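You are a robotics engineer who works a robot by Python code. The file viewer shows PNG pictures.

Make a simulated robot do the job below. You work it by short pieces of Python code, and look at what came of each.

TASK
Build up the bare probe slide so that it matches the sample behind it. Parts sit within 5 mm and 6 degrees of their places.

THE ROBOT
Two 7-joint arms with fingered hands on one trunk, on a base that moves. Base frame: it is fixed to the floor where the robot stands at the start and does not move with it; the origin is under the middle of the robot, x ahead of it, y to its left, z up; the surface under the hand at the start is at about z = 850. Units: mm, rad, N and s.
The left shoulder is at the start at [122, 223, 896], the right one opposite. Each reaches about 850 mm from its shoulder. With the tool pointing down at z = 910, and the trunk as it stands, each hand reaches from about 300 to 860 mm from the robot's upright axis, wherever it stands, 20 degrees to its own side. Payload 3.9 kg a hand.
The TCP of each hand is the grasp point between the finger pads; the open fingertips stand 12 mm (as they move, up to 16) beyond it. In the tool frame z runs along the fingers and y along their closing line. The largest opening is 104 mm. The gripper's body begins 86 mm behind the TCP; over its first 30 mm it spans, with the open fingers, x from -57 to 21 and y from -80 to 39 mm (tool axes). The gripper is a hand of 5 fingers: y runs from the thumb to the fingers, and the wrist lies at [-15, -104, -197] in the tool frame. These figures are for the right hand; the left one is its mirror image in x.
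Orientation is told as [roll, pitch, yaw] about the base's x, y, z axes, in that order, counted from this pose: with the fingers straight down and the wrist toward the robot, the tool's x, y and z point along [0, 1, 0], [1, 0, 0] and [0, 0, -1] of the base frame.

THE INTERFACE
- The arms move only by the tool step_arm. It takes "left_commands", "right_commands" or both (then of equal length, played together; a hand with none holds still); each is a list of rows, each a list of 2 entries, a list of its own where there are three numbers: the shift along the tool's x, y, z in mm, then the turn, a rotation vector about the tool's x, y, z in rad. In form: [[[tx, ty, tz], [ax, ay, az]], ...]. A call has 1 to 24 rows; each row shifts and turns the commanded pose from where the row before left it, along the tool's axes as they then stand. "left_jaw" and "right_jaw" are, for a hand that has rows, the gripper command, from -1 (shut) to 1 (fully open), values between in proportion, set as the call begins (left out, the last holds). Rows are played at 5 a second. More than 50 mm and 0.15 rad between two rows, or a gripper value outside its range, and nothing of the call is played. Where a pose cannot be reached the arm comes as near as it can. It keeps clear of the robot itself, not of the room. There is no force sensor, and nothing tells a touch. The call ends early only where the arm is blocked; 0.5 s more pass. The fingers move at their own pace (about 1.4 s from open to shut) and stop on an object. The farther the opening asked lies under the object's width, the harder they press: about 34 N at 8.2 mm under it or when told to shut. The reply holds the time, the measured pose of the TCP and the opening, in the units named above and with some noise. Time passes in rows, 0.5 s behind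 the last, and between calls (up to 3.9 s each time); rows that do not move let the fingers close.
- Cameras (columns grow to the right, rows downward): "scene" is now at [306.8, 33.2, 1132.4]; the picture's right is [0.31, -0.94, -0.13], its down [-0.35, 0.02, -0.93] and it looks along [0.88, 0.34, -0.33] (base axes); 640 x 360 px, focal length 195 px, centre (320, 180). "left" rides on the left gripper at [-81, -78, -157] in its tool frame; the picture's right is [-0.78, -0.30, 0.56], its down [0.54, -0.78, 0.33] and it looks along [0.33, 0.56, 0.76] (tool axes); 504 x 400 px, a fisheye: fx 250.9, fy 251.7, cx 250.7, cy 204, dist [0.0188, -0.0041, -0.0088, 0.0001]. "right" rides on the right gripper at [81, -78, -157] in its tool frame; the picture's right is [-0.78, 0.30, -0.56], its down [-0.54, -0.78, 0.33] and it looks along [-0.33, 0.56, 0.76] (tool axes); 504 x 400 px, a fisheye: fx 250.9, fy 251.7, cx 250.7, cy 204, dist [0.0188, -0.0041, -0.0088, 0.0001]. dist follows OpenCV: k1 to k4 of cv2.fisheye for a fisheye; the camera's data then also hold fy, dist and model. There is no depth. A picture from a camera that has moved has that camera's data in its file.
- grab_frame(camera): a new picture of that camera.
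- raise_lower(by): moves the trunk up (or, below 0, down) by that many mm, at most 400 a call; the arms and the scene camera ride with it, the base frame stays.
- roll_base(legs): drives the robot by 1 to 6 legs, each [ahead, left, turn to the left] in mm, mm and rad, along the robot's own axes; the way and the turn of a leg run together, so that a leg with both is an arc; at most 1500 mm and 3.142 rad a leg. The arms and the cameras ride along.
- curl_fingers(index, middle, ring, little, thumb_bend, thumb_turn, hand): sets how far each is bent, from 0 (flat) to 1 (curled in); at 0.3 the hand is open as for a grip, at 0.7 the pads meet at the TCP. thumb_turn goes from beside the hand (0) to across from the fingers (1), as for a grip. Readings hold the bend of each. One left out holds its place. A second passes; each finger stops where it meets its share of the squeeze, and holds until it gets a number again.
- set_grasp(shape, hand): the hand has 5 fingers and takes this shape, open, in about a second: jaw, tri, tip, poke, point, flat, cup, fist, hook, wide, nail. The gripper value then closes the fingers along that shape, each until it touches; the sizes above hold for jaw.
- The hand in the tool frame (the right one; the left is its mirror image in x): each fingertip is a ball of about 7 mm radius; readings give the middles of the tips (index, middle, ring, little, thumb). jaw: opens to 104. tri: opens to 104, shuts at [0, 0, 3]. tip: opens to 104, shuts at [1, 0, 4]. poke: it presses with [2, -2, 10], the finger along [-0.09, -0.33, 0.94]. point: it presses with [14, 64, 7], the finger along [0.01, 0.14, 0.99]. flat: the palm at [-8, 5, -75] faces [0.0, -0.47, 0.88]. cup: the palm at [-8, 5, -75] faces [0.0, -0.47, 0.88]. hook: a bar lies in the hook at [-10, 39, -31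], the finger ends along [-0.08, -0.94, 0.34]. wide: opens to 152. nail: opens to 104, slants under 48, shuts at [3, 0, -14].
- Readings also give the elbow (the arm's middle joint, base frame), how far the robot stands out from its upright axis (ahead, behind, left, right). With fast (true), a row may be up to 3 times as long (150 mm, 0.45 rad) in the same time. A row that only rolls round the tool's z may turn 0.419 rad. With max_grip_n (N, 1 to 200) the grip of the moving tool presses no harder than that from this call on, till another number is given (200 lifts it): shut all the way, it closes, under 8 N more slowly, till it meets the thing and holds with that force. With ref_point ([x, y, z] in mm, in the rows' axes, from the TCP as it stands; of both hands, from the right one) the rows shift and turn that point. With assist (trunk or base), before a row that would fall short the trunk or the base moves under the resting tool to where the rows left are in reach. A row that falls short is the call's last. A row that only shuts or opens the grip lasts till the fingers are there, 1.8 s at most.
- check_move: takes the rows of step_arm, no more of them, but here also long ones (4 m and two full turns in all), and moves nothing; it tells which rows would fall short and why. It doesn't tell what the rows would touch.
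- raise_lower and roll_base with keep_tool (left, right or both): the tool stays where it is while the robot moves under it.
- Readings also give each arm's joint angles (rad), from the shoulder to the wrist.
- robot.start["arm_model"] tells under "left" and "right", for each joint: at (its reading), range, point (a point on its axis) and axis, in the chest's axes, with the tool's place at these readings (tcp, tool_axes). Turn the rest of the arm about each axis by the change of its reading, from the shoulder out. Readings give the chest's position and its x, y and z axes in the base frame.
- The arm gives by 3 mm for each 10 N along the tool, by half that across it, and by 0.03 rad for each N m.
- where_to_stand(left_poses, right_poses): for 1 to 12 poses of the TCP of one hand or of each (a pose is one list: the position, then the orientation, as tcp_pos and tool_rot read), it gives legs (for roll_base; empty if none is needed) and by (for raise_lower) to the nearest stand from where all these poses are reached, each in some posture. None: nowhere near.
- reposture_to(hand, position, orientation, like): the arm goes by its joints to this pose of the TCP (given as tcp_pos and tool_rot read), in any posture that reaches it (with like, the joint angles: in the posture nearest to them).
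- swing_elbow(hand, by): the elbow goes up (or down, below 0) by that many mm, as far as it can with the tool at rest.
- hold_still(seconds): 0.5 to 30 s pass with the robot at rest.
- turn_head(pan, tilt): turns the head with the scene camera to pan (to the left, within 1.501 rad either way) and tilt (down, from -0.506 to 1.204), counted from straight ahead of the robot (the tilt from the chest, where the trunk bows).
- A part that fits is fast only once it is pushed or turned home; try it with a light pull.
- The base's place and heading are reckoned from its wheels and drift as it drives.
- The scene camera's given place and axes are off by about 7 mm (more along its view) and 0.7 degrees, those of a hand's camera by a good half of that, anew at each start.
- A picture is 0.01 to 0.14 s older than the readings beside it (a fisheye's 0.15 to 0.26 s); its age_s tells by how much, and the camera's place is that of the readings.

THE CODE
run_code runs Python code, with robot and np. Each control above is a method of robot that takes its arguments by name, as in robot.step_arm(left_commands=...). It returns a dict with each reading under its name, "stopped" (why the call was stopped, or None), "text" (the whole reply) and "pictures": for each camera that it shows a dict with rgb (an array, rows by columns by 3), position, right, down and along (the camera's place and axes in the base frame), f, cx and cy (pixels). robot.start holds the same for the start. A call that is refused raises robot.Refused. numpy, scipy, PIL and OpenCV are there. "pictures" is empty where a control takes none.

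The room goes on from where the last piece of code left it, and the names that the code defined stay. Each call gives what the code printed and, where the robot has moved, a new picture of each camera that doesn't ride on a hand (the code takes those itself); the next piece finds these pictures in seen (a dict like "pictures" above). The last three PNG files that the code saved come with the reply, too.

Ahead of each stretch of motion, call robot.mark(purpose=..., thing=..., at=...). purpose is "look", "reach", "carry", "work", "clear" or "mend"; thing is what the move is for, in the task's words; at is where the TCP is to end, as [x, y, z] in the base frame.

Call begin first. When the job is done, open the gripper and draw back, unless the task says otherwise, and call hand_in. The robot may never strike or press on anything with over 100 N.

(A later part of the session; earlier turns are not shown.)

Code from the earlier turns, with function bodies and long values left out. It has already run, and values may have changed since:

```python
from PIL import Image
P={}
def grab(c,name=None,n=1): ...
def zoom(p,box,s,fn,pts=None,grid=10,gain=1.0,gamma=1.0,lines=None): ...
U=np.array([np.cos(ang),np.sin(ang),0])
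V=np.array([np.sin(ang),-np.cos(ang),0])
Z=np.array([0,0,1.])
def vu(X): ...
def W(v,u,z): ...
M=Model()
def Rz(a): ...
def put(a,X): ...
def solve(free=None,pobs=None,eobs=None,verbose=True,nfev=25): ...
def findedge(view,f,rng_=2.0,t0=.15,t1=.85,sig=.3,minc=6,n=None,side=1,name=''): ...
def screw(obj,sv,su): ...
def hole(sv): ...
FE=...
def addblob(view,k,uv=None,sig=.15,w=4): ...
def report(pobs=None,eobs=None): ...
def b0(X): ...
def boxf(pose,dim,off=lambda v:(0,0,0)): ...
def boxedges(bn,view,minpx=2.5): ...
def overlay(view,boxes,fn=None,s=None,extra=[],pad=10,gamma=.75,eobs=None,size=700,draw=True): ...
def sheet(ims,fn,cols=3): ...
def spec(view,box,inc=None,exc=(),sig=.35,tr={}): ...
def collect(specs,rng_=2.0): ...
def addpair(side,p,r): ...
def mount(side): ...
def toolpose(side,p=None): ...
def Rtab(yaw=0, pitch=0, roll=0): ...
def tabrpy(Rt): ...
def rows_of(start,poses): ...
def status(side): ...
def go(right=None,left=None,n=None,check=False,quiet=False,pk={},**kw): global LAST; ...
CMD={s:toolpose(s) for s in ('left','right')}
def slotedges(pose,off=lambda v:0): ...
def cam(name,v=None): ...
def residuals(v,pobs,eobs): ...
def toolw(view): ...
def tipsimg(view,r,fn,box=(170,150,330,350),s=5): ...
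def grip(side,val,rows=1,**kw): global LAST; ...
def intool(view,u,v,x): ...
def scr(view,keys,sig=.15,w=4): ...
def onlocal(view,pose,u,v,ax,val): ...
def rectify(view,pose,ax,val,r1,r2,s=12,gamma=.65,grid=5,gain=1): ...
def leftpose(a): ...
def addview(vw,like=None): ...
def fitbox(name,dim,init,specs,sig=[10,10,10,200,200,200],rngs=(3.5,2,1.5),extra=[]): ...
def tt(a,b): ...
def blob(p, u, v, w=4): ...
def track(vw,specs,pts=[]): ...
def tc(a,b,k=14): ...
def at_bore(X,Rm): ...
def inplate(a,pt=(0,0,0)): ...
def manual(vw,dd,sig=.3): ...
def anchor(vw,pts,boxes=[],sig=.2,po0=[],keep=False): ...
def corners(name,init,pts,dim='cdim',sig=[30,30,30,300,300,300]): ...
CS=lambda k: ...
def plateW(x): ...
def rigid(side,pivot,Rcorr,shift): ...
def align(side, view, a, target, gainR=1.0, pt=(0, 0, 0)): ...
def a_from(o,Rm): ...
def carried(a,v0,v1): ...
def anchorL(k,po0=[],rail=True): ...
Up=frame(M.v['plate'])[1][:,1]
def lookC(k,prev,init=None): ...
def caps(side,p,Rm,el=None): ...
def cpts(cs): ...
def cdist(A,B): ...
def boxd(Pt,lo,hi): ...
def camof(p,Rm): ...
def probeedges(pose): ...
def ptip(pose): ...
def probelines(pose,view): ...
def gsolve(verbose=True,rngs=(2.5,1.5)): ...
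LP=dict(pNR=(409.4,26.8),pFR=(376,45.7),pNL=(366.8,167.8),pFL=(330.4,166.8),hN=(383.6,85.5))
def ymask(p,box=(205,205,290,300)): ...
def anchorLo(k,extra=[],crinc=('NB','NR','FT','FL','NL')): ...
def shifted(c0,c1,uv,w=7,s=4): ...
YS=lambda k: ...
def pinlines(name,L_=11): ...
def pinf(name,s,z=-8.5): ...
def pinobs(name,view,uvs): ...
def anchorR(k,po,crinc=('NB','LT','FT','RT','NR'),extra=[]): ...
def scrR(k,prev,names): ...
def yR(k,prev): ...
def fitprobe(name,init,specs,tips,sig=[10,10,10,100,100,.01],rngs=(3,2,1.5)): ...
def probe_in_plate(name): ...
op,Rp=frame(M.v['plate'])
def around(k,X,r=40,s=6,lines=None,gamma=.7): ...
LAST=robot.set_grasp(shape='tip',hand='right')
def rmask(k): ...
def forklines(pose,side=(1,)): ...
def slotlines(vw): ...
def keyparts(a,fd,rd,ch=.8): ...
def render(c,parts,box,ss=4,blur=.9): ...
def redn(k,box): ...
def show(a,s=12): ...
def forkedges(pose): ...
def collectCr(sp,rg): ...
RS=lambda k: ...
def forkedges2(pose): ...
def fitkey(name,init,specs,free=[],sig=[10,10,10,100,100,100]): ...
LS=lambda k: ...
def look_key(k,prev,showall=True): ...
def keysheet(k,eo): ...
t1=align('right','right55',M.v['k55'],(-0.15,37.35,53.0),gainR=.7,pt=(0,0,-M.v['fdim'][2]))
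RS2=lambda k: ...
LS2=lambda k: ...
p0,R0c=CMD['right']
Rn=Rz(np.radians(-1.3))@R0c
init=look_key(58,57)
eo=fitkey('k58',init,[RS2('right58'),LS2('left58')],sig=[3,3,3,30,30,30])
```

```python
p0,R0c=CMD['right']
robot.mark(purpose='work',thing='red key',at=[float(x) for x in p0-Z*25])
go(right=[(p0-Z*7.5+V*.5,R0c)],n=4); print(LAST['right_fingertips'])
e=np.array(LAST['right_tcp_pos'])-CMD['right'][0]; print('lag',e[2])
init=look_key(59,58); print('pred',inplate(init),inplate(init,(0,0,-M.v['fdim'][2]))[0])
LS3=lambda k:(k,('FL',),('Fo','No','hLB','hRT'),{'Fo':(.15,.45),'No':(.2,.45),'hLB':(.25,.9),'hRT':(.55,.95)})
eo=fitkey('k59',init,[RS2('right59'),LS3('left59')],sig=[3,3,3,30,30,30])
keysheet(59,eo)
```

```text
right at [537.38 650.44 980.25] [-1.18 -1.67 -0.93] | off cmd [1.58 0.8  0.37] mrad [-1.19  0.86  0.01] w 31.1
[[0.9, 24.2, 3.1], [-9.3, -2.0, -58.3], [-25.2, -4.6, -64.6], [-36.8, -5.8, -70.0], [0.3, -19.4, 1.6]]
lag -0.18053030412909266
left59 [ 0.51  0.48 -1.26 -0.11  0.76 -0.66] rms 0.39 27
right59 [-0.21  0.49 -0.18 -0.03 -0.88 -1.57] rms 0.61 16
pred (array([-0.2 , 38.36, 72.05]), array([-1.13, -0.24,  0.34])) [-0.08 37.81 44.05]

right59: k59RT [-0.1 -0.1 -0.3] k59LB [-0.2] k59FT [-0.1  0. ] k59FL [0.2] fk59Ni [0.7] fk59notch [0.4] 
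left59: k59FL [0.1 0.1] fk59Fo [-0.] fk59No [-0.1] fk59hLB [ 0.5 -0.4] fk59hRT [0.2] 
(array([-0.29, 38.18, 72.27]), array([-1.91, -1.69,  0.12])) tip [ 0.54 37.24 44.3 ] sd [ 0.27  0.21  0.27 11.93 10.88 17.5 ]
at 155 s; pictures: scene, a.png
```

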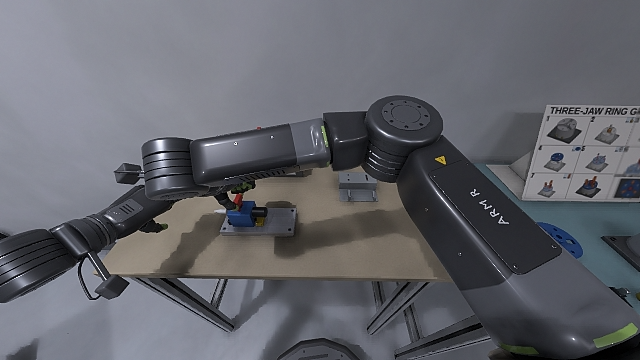

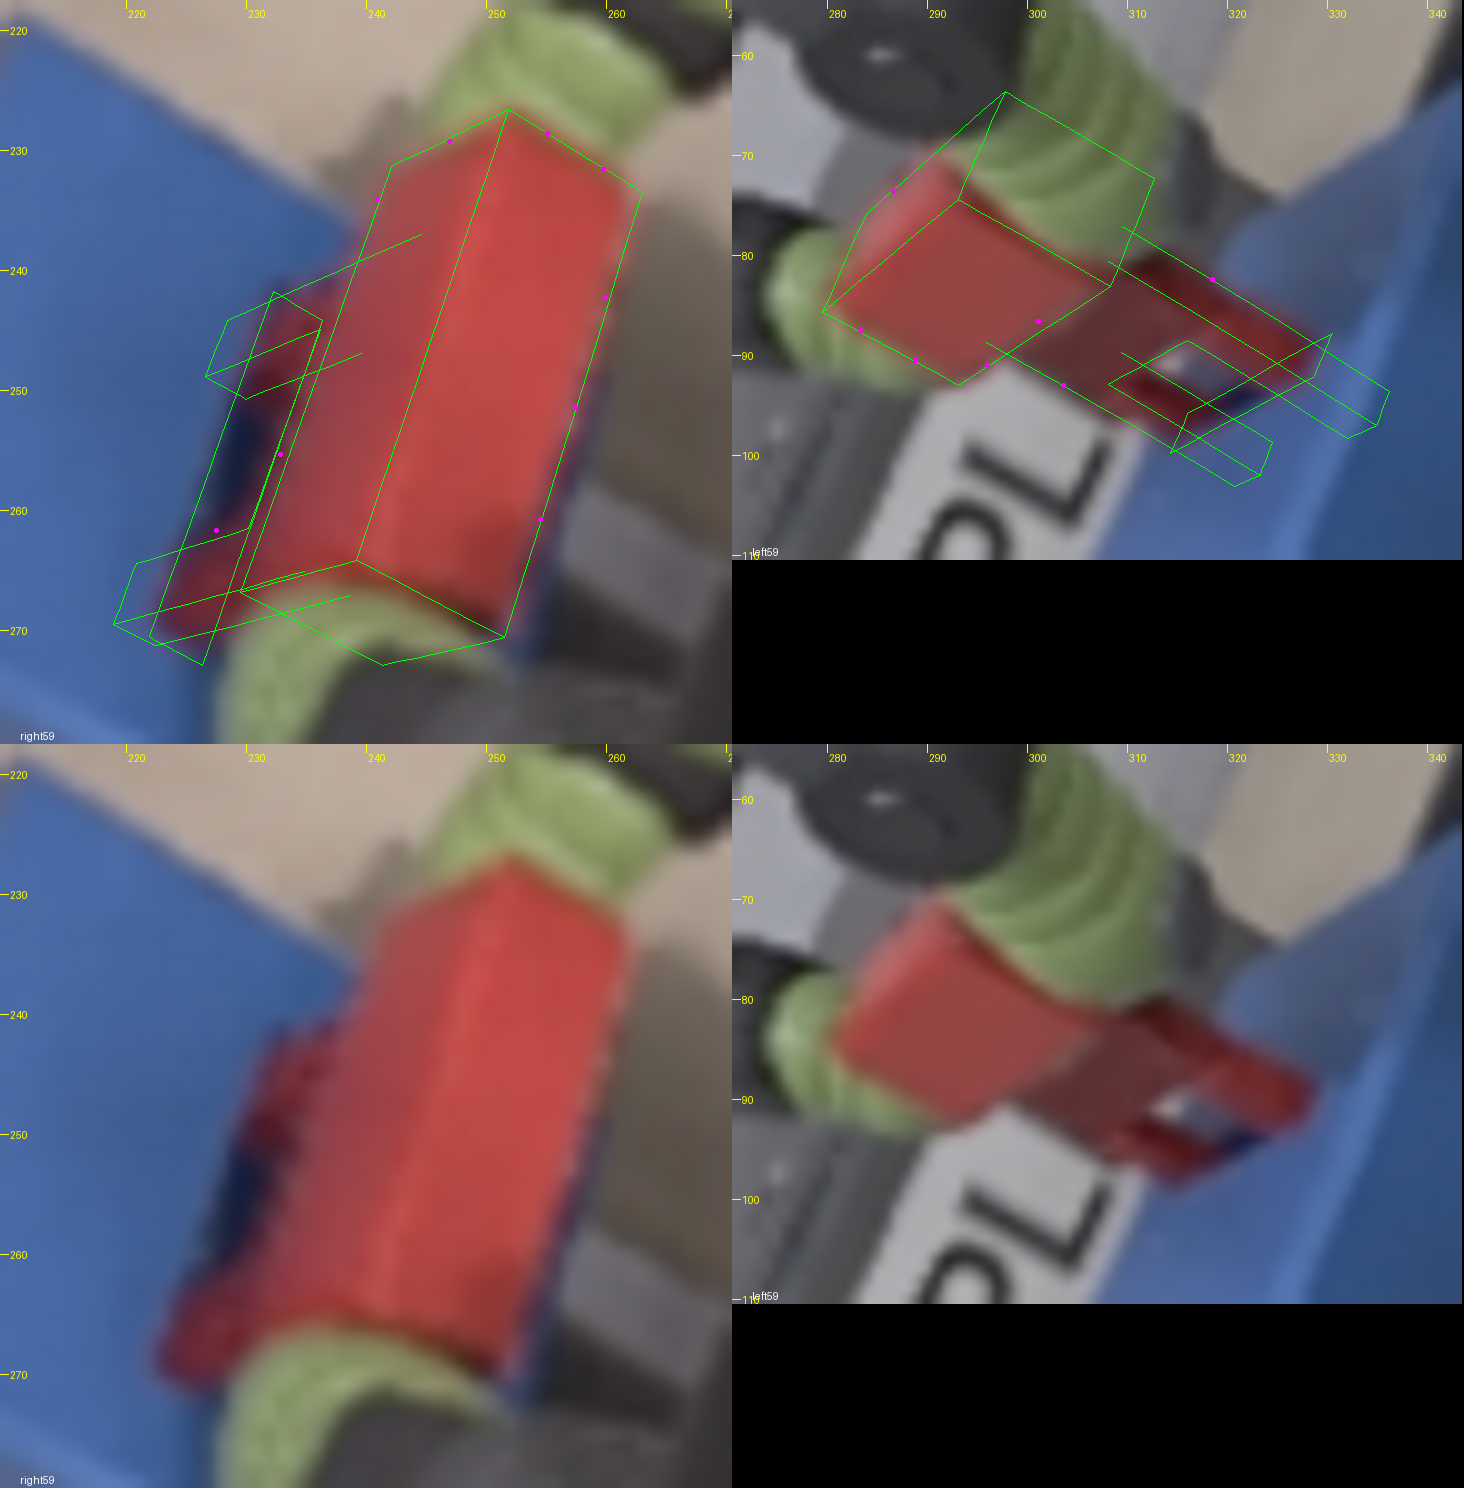

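```python
p0,R0c=CMD['right']
go(right=[(p0-Z*9-Up*.8,R0c)],n=3); print(LAST['right_fingertips'])
e=np.array(LAST['right_tcp_pos'])-CMD['right'][0]; print('lag',e[2])
if e[2]<2.8 and not LAST['stopped']:
    go(right=[(p0-Z*21.5-Up*.8,R0c)],n=4); print(LAST['right_fingertips'])
init=look_key(60,59); print('pred',inplate(init),inplate(init,(0,0,-M.v['fdim'][2]))[0])
RS4=lambda k:(k,('RT','FT','FL','LB'),(),{'LB':(.15,.9)})
LS4=lambda k:(k,('FL',),('hLB','hRT'),{'hLB':(.25,.9),'hRT':(.55,.95)})
eo=fitkey('k60',init,[RS4('right60'),LS4('left60')],sig=[3,3,3,15,15,15])
keysheet(60,eo)
```

```text
right at [535.36 649.66 970.91] [-1.13 -1.76 -0.83] | off cmd [-0.44  0.82  0.03] mrad [-0.39 -0.67  1.64] w 31.1
[[0.9, 24.2, 3.1], [-9.3, -2.0, -58.3], [-25.2, -4.6, -64.6], [-36.8, -5.8, -70.0], [0.3, -19.4, 1.6]]
lag 0.019469695870839132
right at [536.37 648.76 962.04] [-1.   -1.85 -1.02] | off cmd [ 0.57 -0.08  3.66] mrad [ 1.93 -2.27 -1.5 ] w 31.1
[[0.9, 24.2, 3.1], [-9.3, -2.0, -58.3], [-25.2, -4.6, -64.6], [-36.8, -5.8, -70.0], [-1.3, -18.9, 2.2]]
left60 [ 1.64  0.8  -1.57 -0.67  2.41 -1.1 ] rms 0.4 26
right60 [-0.55 -0.64 -0.76 -0.29 -1.14 -0.55] rms 0.39 16
pred (array([-0.87, 37.64, 54.63]), array([-1.7 , -1.87, -0.02])) [ 0.04 36.82 26.65]

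right60: k60RT [0.4 0.1] k60LB [-0.  -0.1 -0.2] k60FT [0.1] k60FL [0.2] 
left60: k60FL [-0.1  0. ] fk60hLB [-0.1 -0.4] fk60hRT [0.2] 
(array([ 0.21, 36.71, 53.09]), array([-1.1 , -1.56,  0.48])) tip [ 0.98 36.17 25.1 ] sd [ 0.35  0.23  0.3  10.77 13.2  13.49]
at 157 s; pictures: scene, a.png
```

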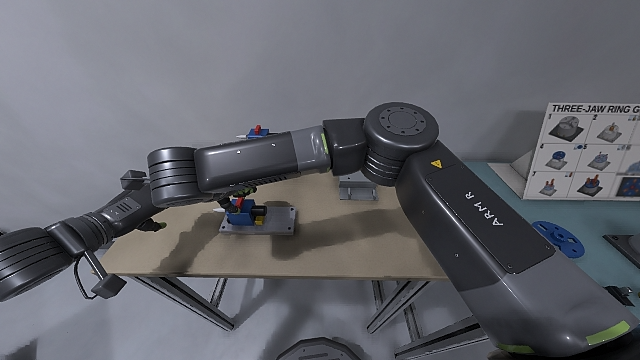

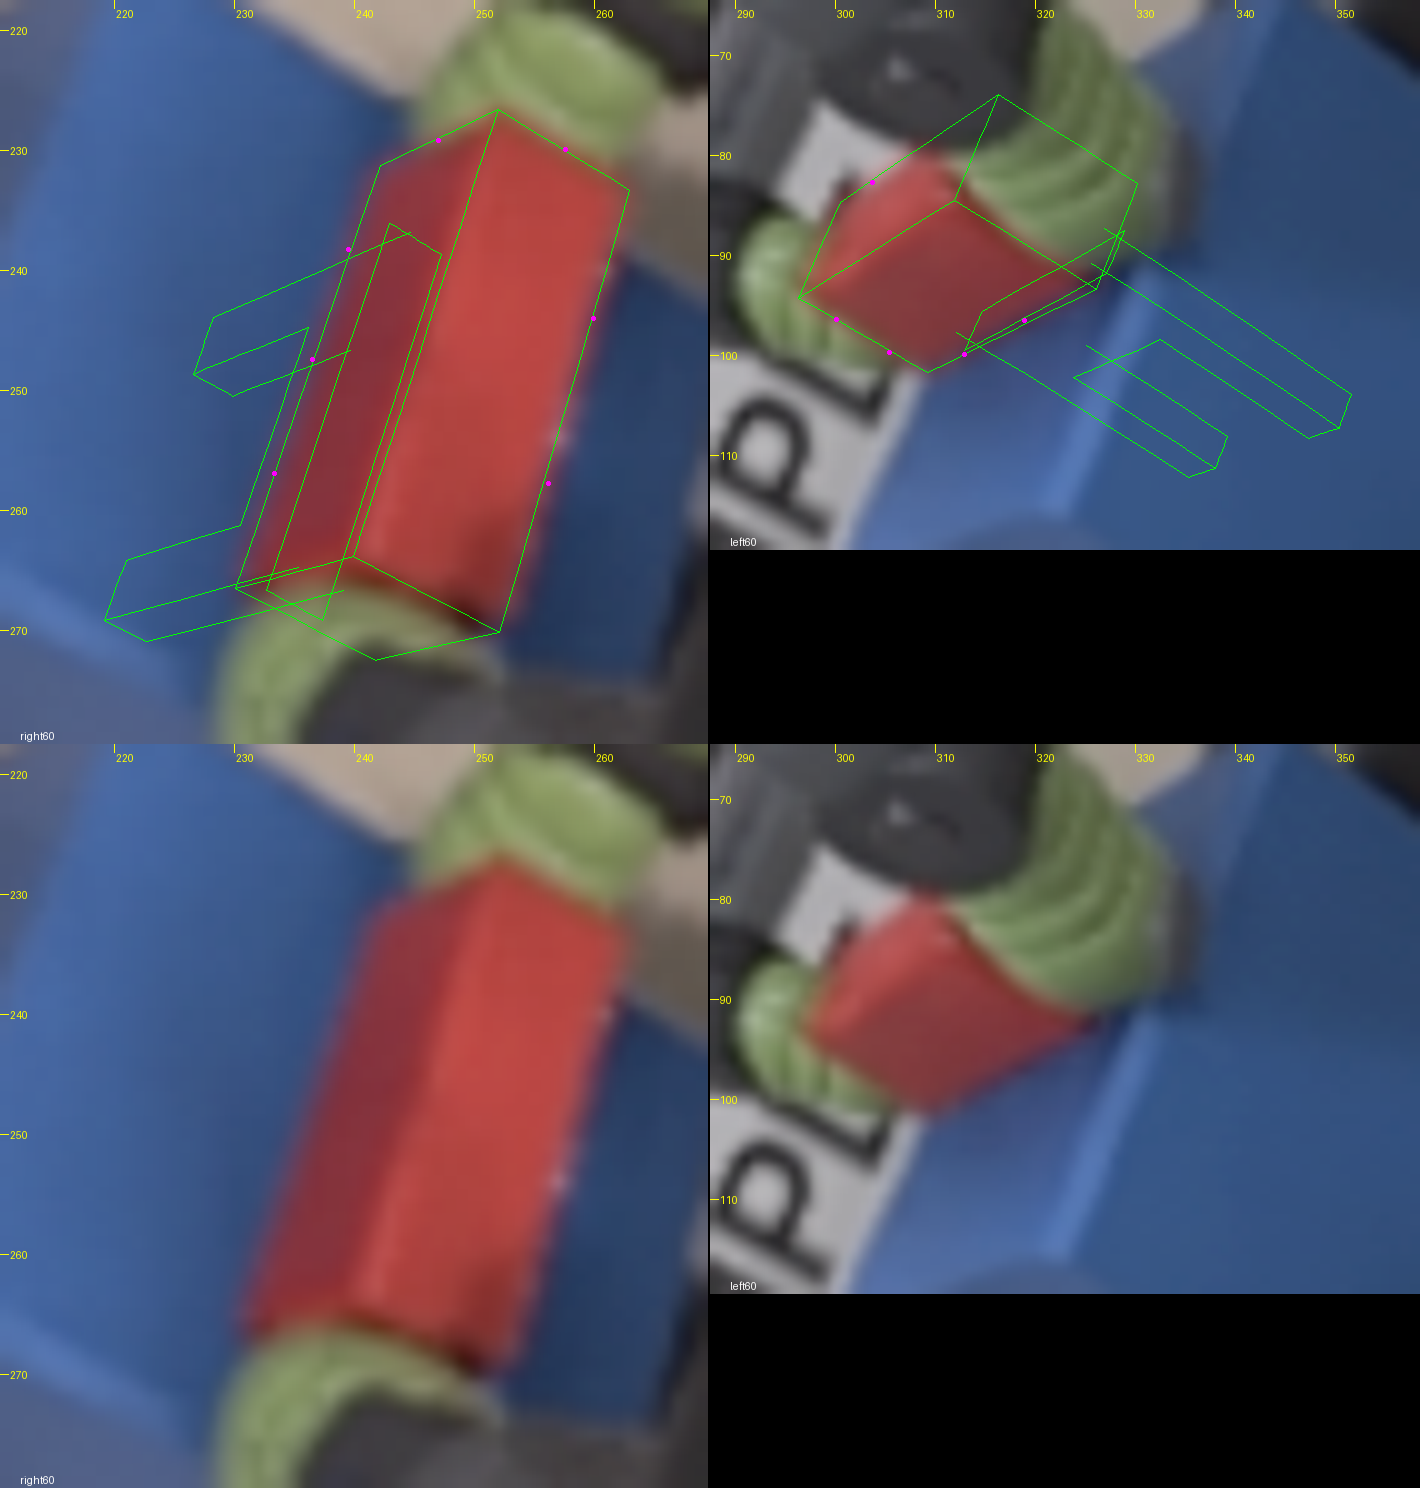

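```python
pw,Rw=toolw('right60'); print('tcp',Rp.T@(pw-op),[(Rp.T@(pw+Rw@np.array(t)-op)).round(1) for t in np.array(LAST['right_fingertips'])[[0,4]]])
def fitcar(k,name,linc=('NB','NR','NL','LT'),rinc=('NB','FL','NL','FT')):
    r_,l_='right%d'%k,'left%d'%k
    c0=P['left24']['rgb'].astype(np.float32).mean(2); c1=P[l_]['rgb'].astype(np.float32).mean(2)
    po,eo=anchor(l_,[],[('plate',('NT','LT'),{}),('stop',('NB','NL','LB'),{})],po0=[dict(view=l_,f=FE[n],uv=shifted(c0,c1,uv),sig=.25,name=n) for n,uv in LP.items() if n in('pNR','pNL','pFL')])
    eo=fitbox(name,'cdim',M.v['cr'].copy(),[(l_,linc,{'NL':(.35,.9),'NR':(.4,.9)})],sig=[.05,6,.05,.5,.5,.5],rngs=(4,2.5,1.5))
    report([],eo); print(name,inplate(M.v[name])[0]); return eo
for k in (48,59,60): eo=fitcar(k,'cc%d'%k,linc=('NR','NL','LB','FL'))
a=overlay('left60',['cc60'],eobs=eo,size=800,pad=25); b=zoom(P['left60'],(295,60,355,115),14,None,gamma=.55)
sheet([a,b],'a.png',2)
```

```text
tcp [-2.78 37.62 64.71] [array([21.5, 38.1, 62.3]), array([-21.6,  36.6,  61.9])]
left48 [ 0.49  1.18 -1.36 -0.51  1.03 -0.11] rms 0.46 17

left48: cc48NR [0.1 0.  0.1] cc48NL [0.1 0.1] cc48FL [-0.6  0.1] 
cc48 [-0.74 37.63  0.03]
left59 [ 0.54  0.52 -1.21 -0.04  0.86 -0.81] rms 0.5 16

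left59: cc59NR [-0.1  0.   0.2] cc59NL [0.1 0.1 0.3] cc59FL [-0.3 -0.1] 
cc59 [-0.74 37.63  0.03]
left60 [ 1.67  0.82 -1.64 -0.78  2.36 -1.17] rms 0.5 16

left60: cc60LB [0.1] cc60NR [-0.3 -0.   0.2] cc60NL [-0. -0.] cc60FL [-0.3  0.3] 
cc60 [-0.74 37.41  0.03]
at 157 s; pictures: a.png
```

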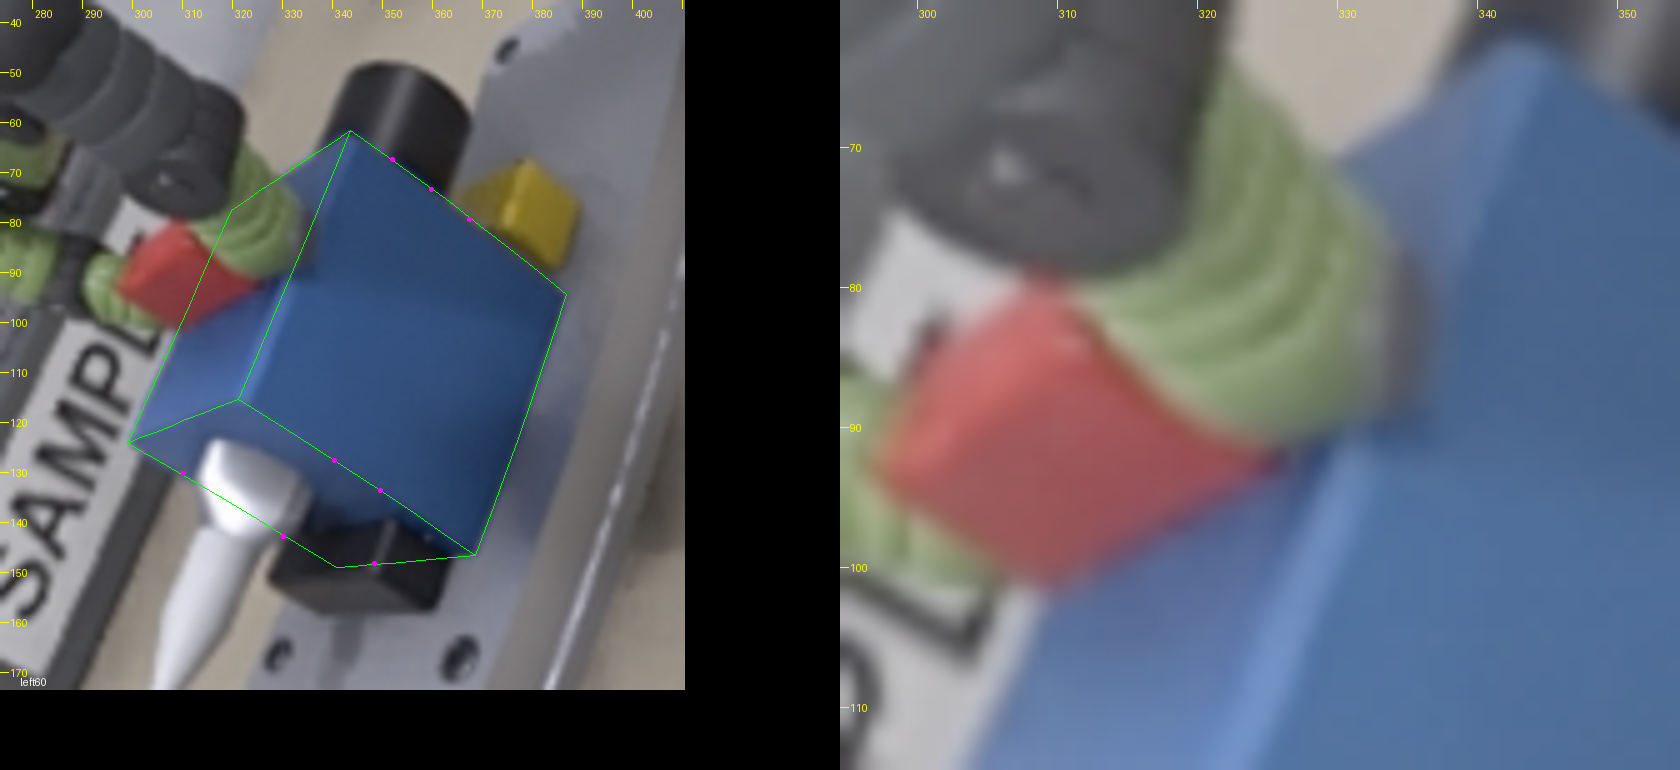

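```python
p0,R0c=CMD['right']
robot.mark(purpose='work',thing='red key',at=[float(x) for x in p0])
go(right=[(p0-Z*3.5,R0c)],n=2); print(LAST['right_fingertips'])
init=look_key(61,60); print('pred',inplate(init),inplate(init,(0,0,-M.v['fdim'][2]))[0])
eo=fitkey('k61',M.v['k60'].copy(),[RS4('right61'),LS4('left61')],sig=[3,3,3,15,15,15])
sheet([zoom(P[k],b,12,None,gamma=.6) for k,b in(('left60',(290,60,360,115)),('left61',(290,60,360,115)),('right60',(210,215,280,290)),('right61',(210,215,280,290)))],'a.png',2)
```

```text
right at [536.53 650.1  962.  ] [-0.89 -1.86 -0.98] | off cmd [0.73 1.26 7.12] mrad [ 3.87 -2.59 -0.77] w 31.1
[[0.9, 24.2, 3.1], [-9.3, -2.0, -58.3], [-25.2, -4.6, -64.6], [-36.8, -5.8, -70.0], [-0.3, -19.0, 2.2]]
left61 [ 0.01  1.74 -1.18 -1.63  0.98 -1.57] rms 0.4 26
right61 [ 0.4   0.1  -0.34 -1.53  0.19 -0.47] rms 0.3 16
pred (array([ 0.15, 36.48, 53.12]), array([-1.07, -1.57,  0.45])) [ 0.91 35.96 25.14]

right61: k61RT [0.4 0.2] k61LB [-0.1 -0.1 -0.1] k61FT [0.1] k61FL [0.3] 
left61: k61FL [-0.2 -0.1] fk61hLB [-0.2 -0.4] fk61hRT [0.2] 
(array([ 0.41, 36.43, 52.83]), array([-0.63, -1.44,  0.86])) tip [ 1.11 36.12 24.84] sd [ 0.35  0.23  0.3  10.81 13.25 13.48]
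at 157 s; pictures: scene, a.png
```

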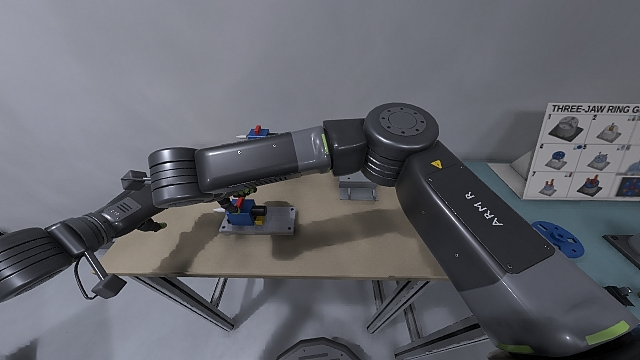

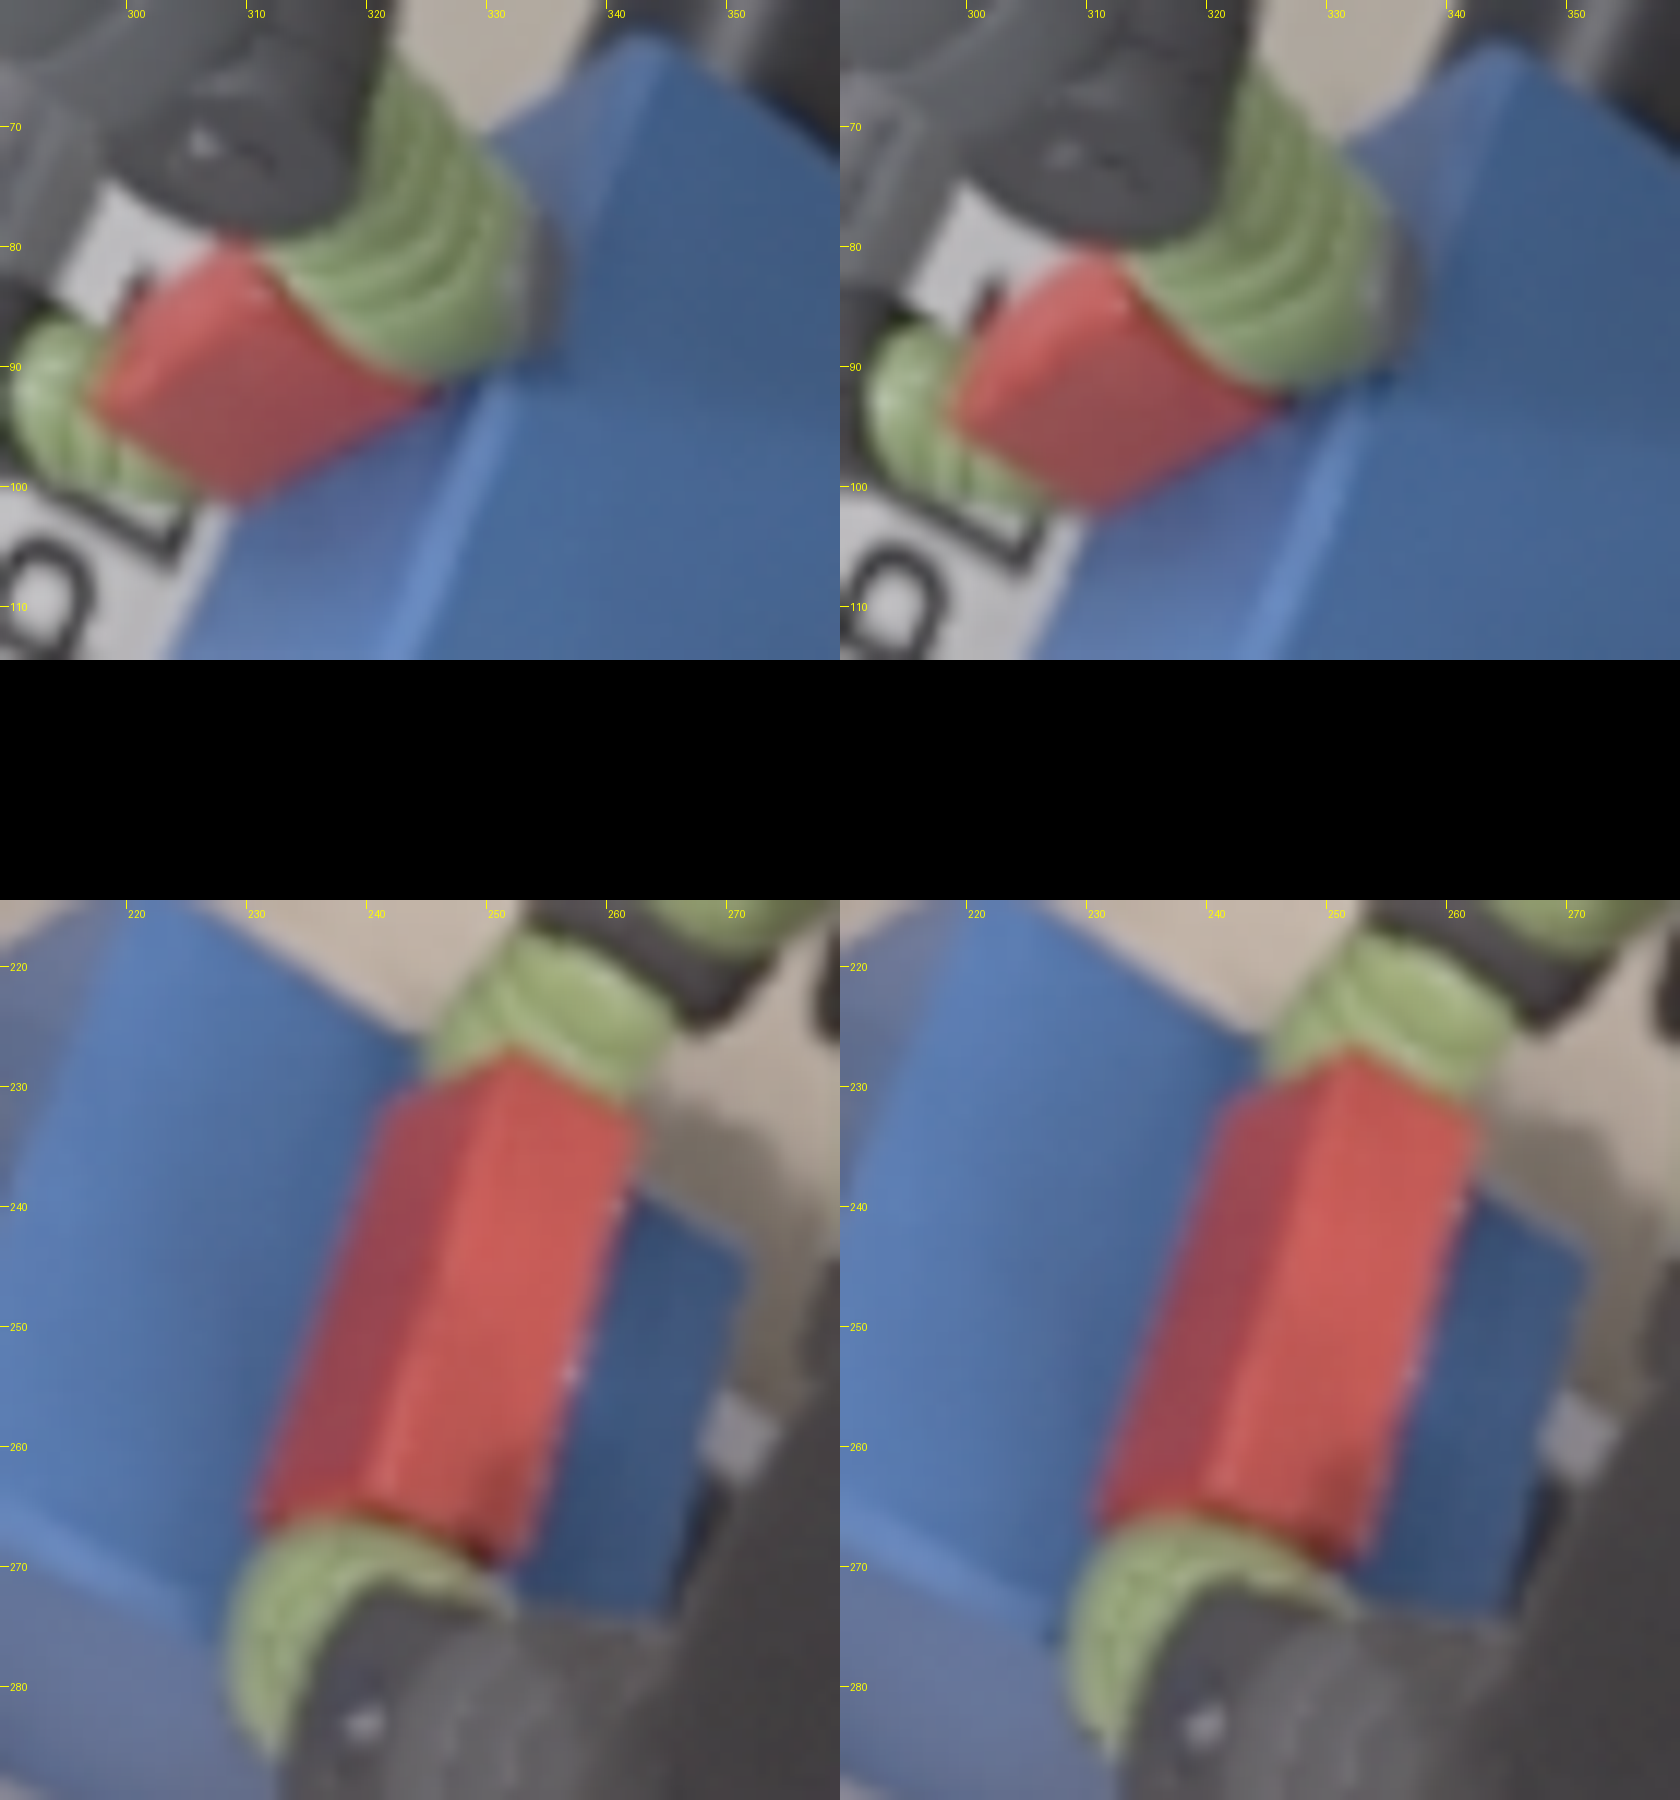

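```python
p0,R0c=CMD['right']
robot.mark(purpose='work',thing='carriage',at=[float(x) for x in p0+Z*6.6-Up*3.8])
go(right=[(p0+Z*6.6,R0c),(p0+Z*6.6-Up*3.8,R0c)],n=4,pk=dict(blend=1)); print(LAST['right_fingertips'])
grab('right','right62',5); grab('left','left62',5); addview('left62','left61'); addview('right62','right61')
eo=fitcar(62,'cc62',linc=('NR','NL','LB','FL'))
po=manual('right62',scrR(62,61,['pFL','pNL']),.25); anchor('right62',[],[('stop',('LB','NB','FT'),{})],po0=po)
a=overlay('left62',['cc62'],eobs=eo,size=800,pad=25); b=overlay('right62',['cc62','stop'],eobs=[],size=800,pad=25)
sheet([a,b],'a.png',2)
```

```text
right at [536.46 646.88 963.18] [-0.98 -1.76 -0.8 ] | off cmd [0.66 1.84 1.7 ] mrad [ 2.34 -0.73  2.23] w 30.7
[[0.9, 24.2, 3.1], [-9.3, -2.0, -58.3], [-25.2, -4.6, -64.6], [-36.8, -5.8, -70.0], [1.2, -19.1, 1.2]]
left62 [ 1.47  2.11 -1.83 -2.27  2.45 -0.8 ] rms 0.45 16

left62: cc62LB [0.] cc62NR [-0.3  0.1  0.2] cc62NL [0.1 0.2] cc62FL [-0.7  0.5] 
cc62 [-0.74 37.13  0.03]
right62 [-1.53 -0.09  0.13 -0.25 -1.33  0.62] rms 0.08 8
at 159 s; pictures: scene, a.png
```

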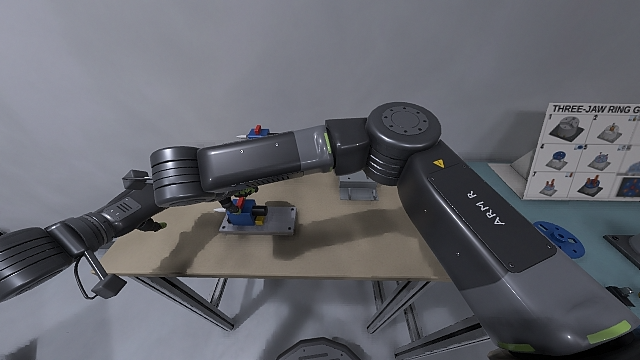

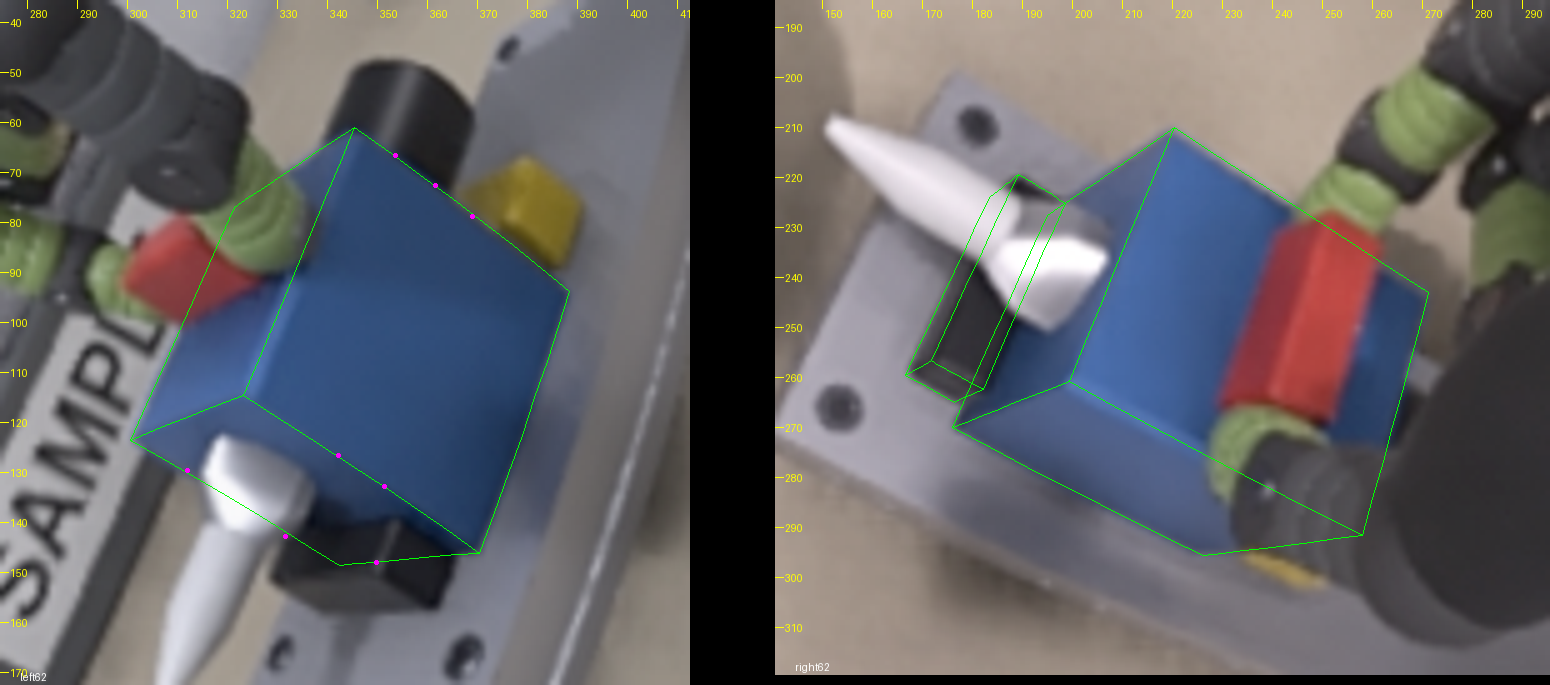

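```python
p0,R0c=CMD['right']
go(right=[(p0+Z*.7-Up*2.7,R0c)],n=2); print(LAST['right_fingertips'])
grab('right','right63',5); grab('left','left63',5); addview('left63','left62'); addview('right63','right62')
eo=fitcar(63,'cc63',linc=('NR','NL','LB','FL'))
po=manual('right63',scrR(63,62,['pFL','pNL']),.25); anchor('right63',[],[('stop',('LB','NB','FT'),{})],po0=po)
a=overlay('left63',['cc63'],eobs=eo,size=800,pad=25); b=overlay('right63',['cc63','stop'],eobs=[],size=800,pad=25)
sheet([a,b],'a.png',2)
```

```text
right at [536.91 642.8  962.29] [-1.04 -1.77 -0.81] | off cmd [1.11 0.46 0.1 ] mrad [ 1.22 -0.84  2.17] w 30.7
[[0.9, 24.2, 3.1], [-9.3, -2.0, -58.3], [-25.2, -4.6, -64.6], [-36.8, -5.8, -70.0], [1.2, -19.1, 1.2]]
left63 [ 1.58  1.78 -1.54 -1.69  2.39 -1.17] rms 0.46 16

left63: cc63LB [-0.1] cc63NR [-0.4 -0.1  0. ] cc63NL [-0.4 -0.5] cc63FL [0.6 0.6] 
cc63 [-0.73 33.92  0.03]
right63 [-1.19 -0.31 -0.34 -0.12 -1.03  0.81] rms 0.11 8
at 159 s; pictures: scene, a.png
```

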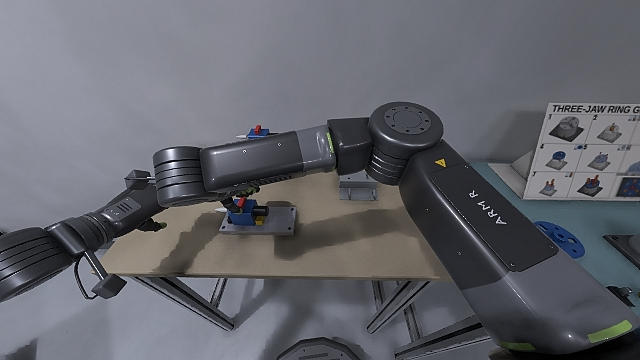

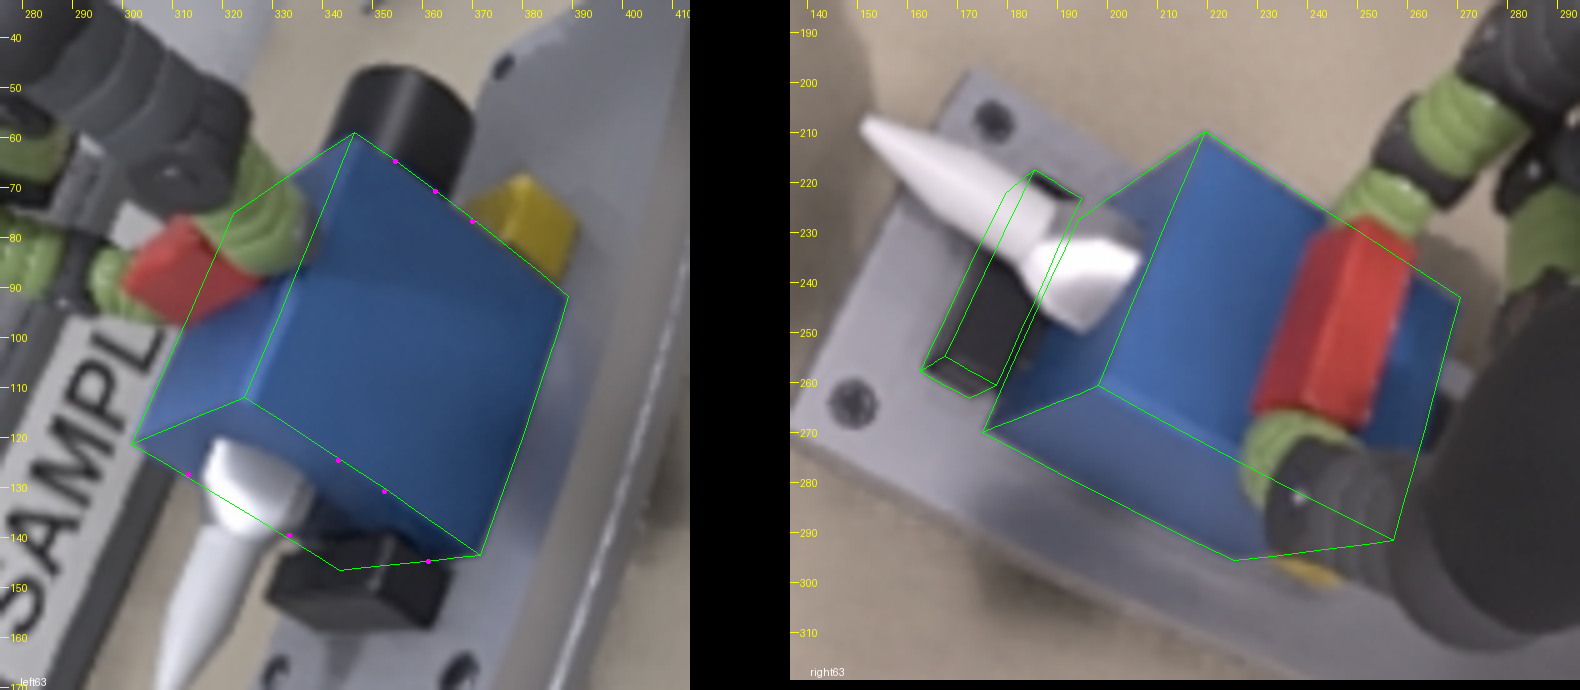

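```python
p0,R0c=CMD['right']; pl0,Rl0=CMD['left']
pF=W(520,430,1015)
rr=[(p0+Z*38,R0c),(W(530,560,1015),R0c),(pF,R0c)]
ll=[(pl0+U*45-V*25+Z*35,Rl0)]
go(right=rr,left=ll,check=True,pk=dict(blend=20))
robot.mark(purpose='clear',thing='red key',at=[float(x) for x in pF])
grip('right',62/52-1)
grab('right','right64',3); grab('left','left64',3)
go(right=rr,left=ll,n=11,pk=dict(blend=20))
grab('right','right65',6); grab('left','left65',6); grab('scene','scene65',8)
zoom(P['scene65'],(200,115,320,245),7,'a.png',gamma=.85)
Image.fromarray(P['right65']['rgb']).resize((1260,1000),Image.BICUBIC).save('b.png')
Image.fromarray(P['left65']['rgb']).resize((1260,1000),Image.BICUBIC).save('c.png')
```

```text
9 rows every row is in reach
left fingertips at the last pose, as now bent (base frame): [[789.0, 571.0, 1011.0], [743.0, 620.0, 1035.0], [747.0, 634.0, 1046.0], [750.0, 643.0, 1055.0], [746.0, 643.0, 971.0]]
right fingertips at the last pose, as now bent (base frame): [[662.0, 205.0, 1012.0], [633.0, 208.0, 1073.0], [625.0, 194.0, 1080.0], [619.0, 184.0, 1086.0], [622.0, 222.0, 1012.0]]
right at [535.68 641.62 960.92] [-1.09 -1.67 -0.85] | off cmd [-0.11 -0.72 -1.26] mrad [0.39 0.85 1.38] w 63.2
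[[0.6, 38.0, 5.0], [-9.2, -3.5, -47.3], [-25.9, -7.9, -56.3], [-36.2, -7.6, -62.0], [0.0, -38.8, 2.6]] [0.46, 0.93, 0.96, 0.96, 0.45, 1.0]
right at [ 520.64  429.83 1015.61] [-1.16 -1.66 -0.87] | off cmd [ 0.64 -0.17  0.61] mrad [-0.88  1.04  1.04] w 63.0
left at [495.42 840.48 995.04] [ 26.4  -26.07 -38.36] | off cmd [-1.58  0.48  3.04] mrad [ 4.22 -4.86 -3.15] w 77.8
at 164 s; pictures: scene, a.png, b.png, c.png
```

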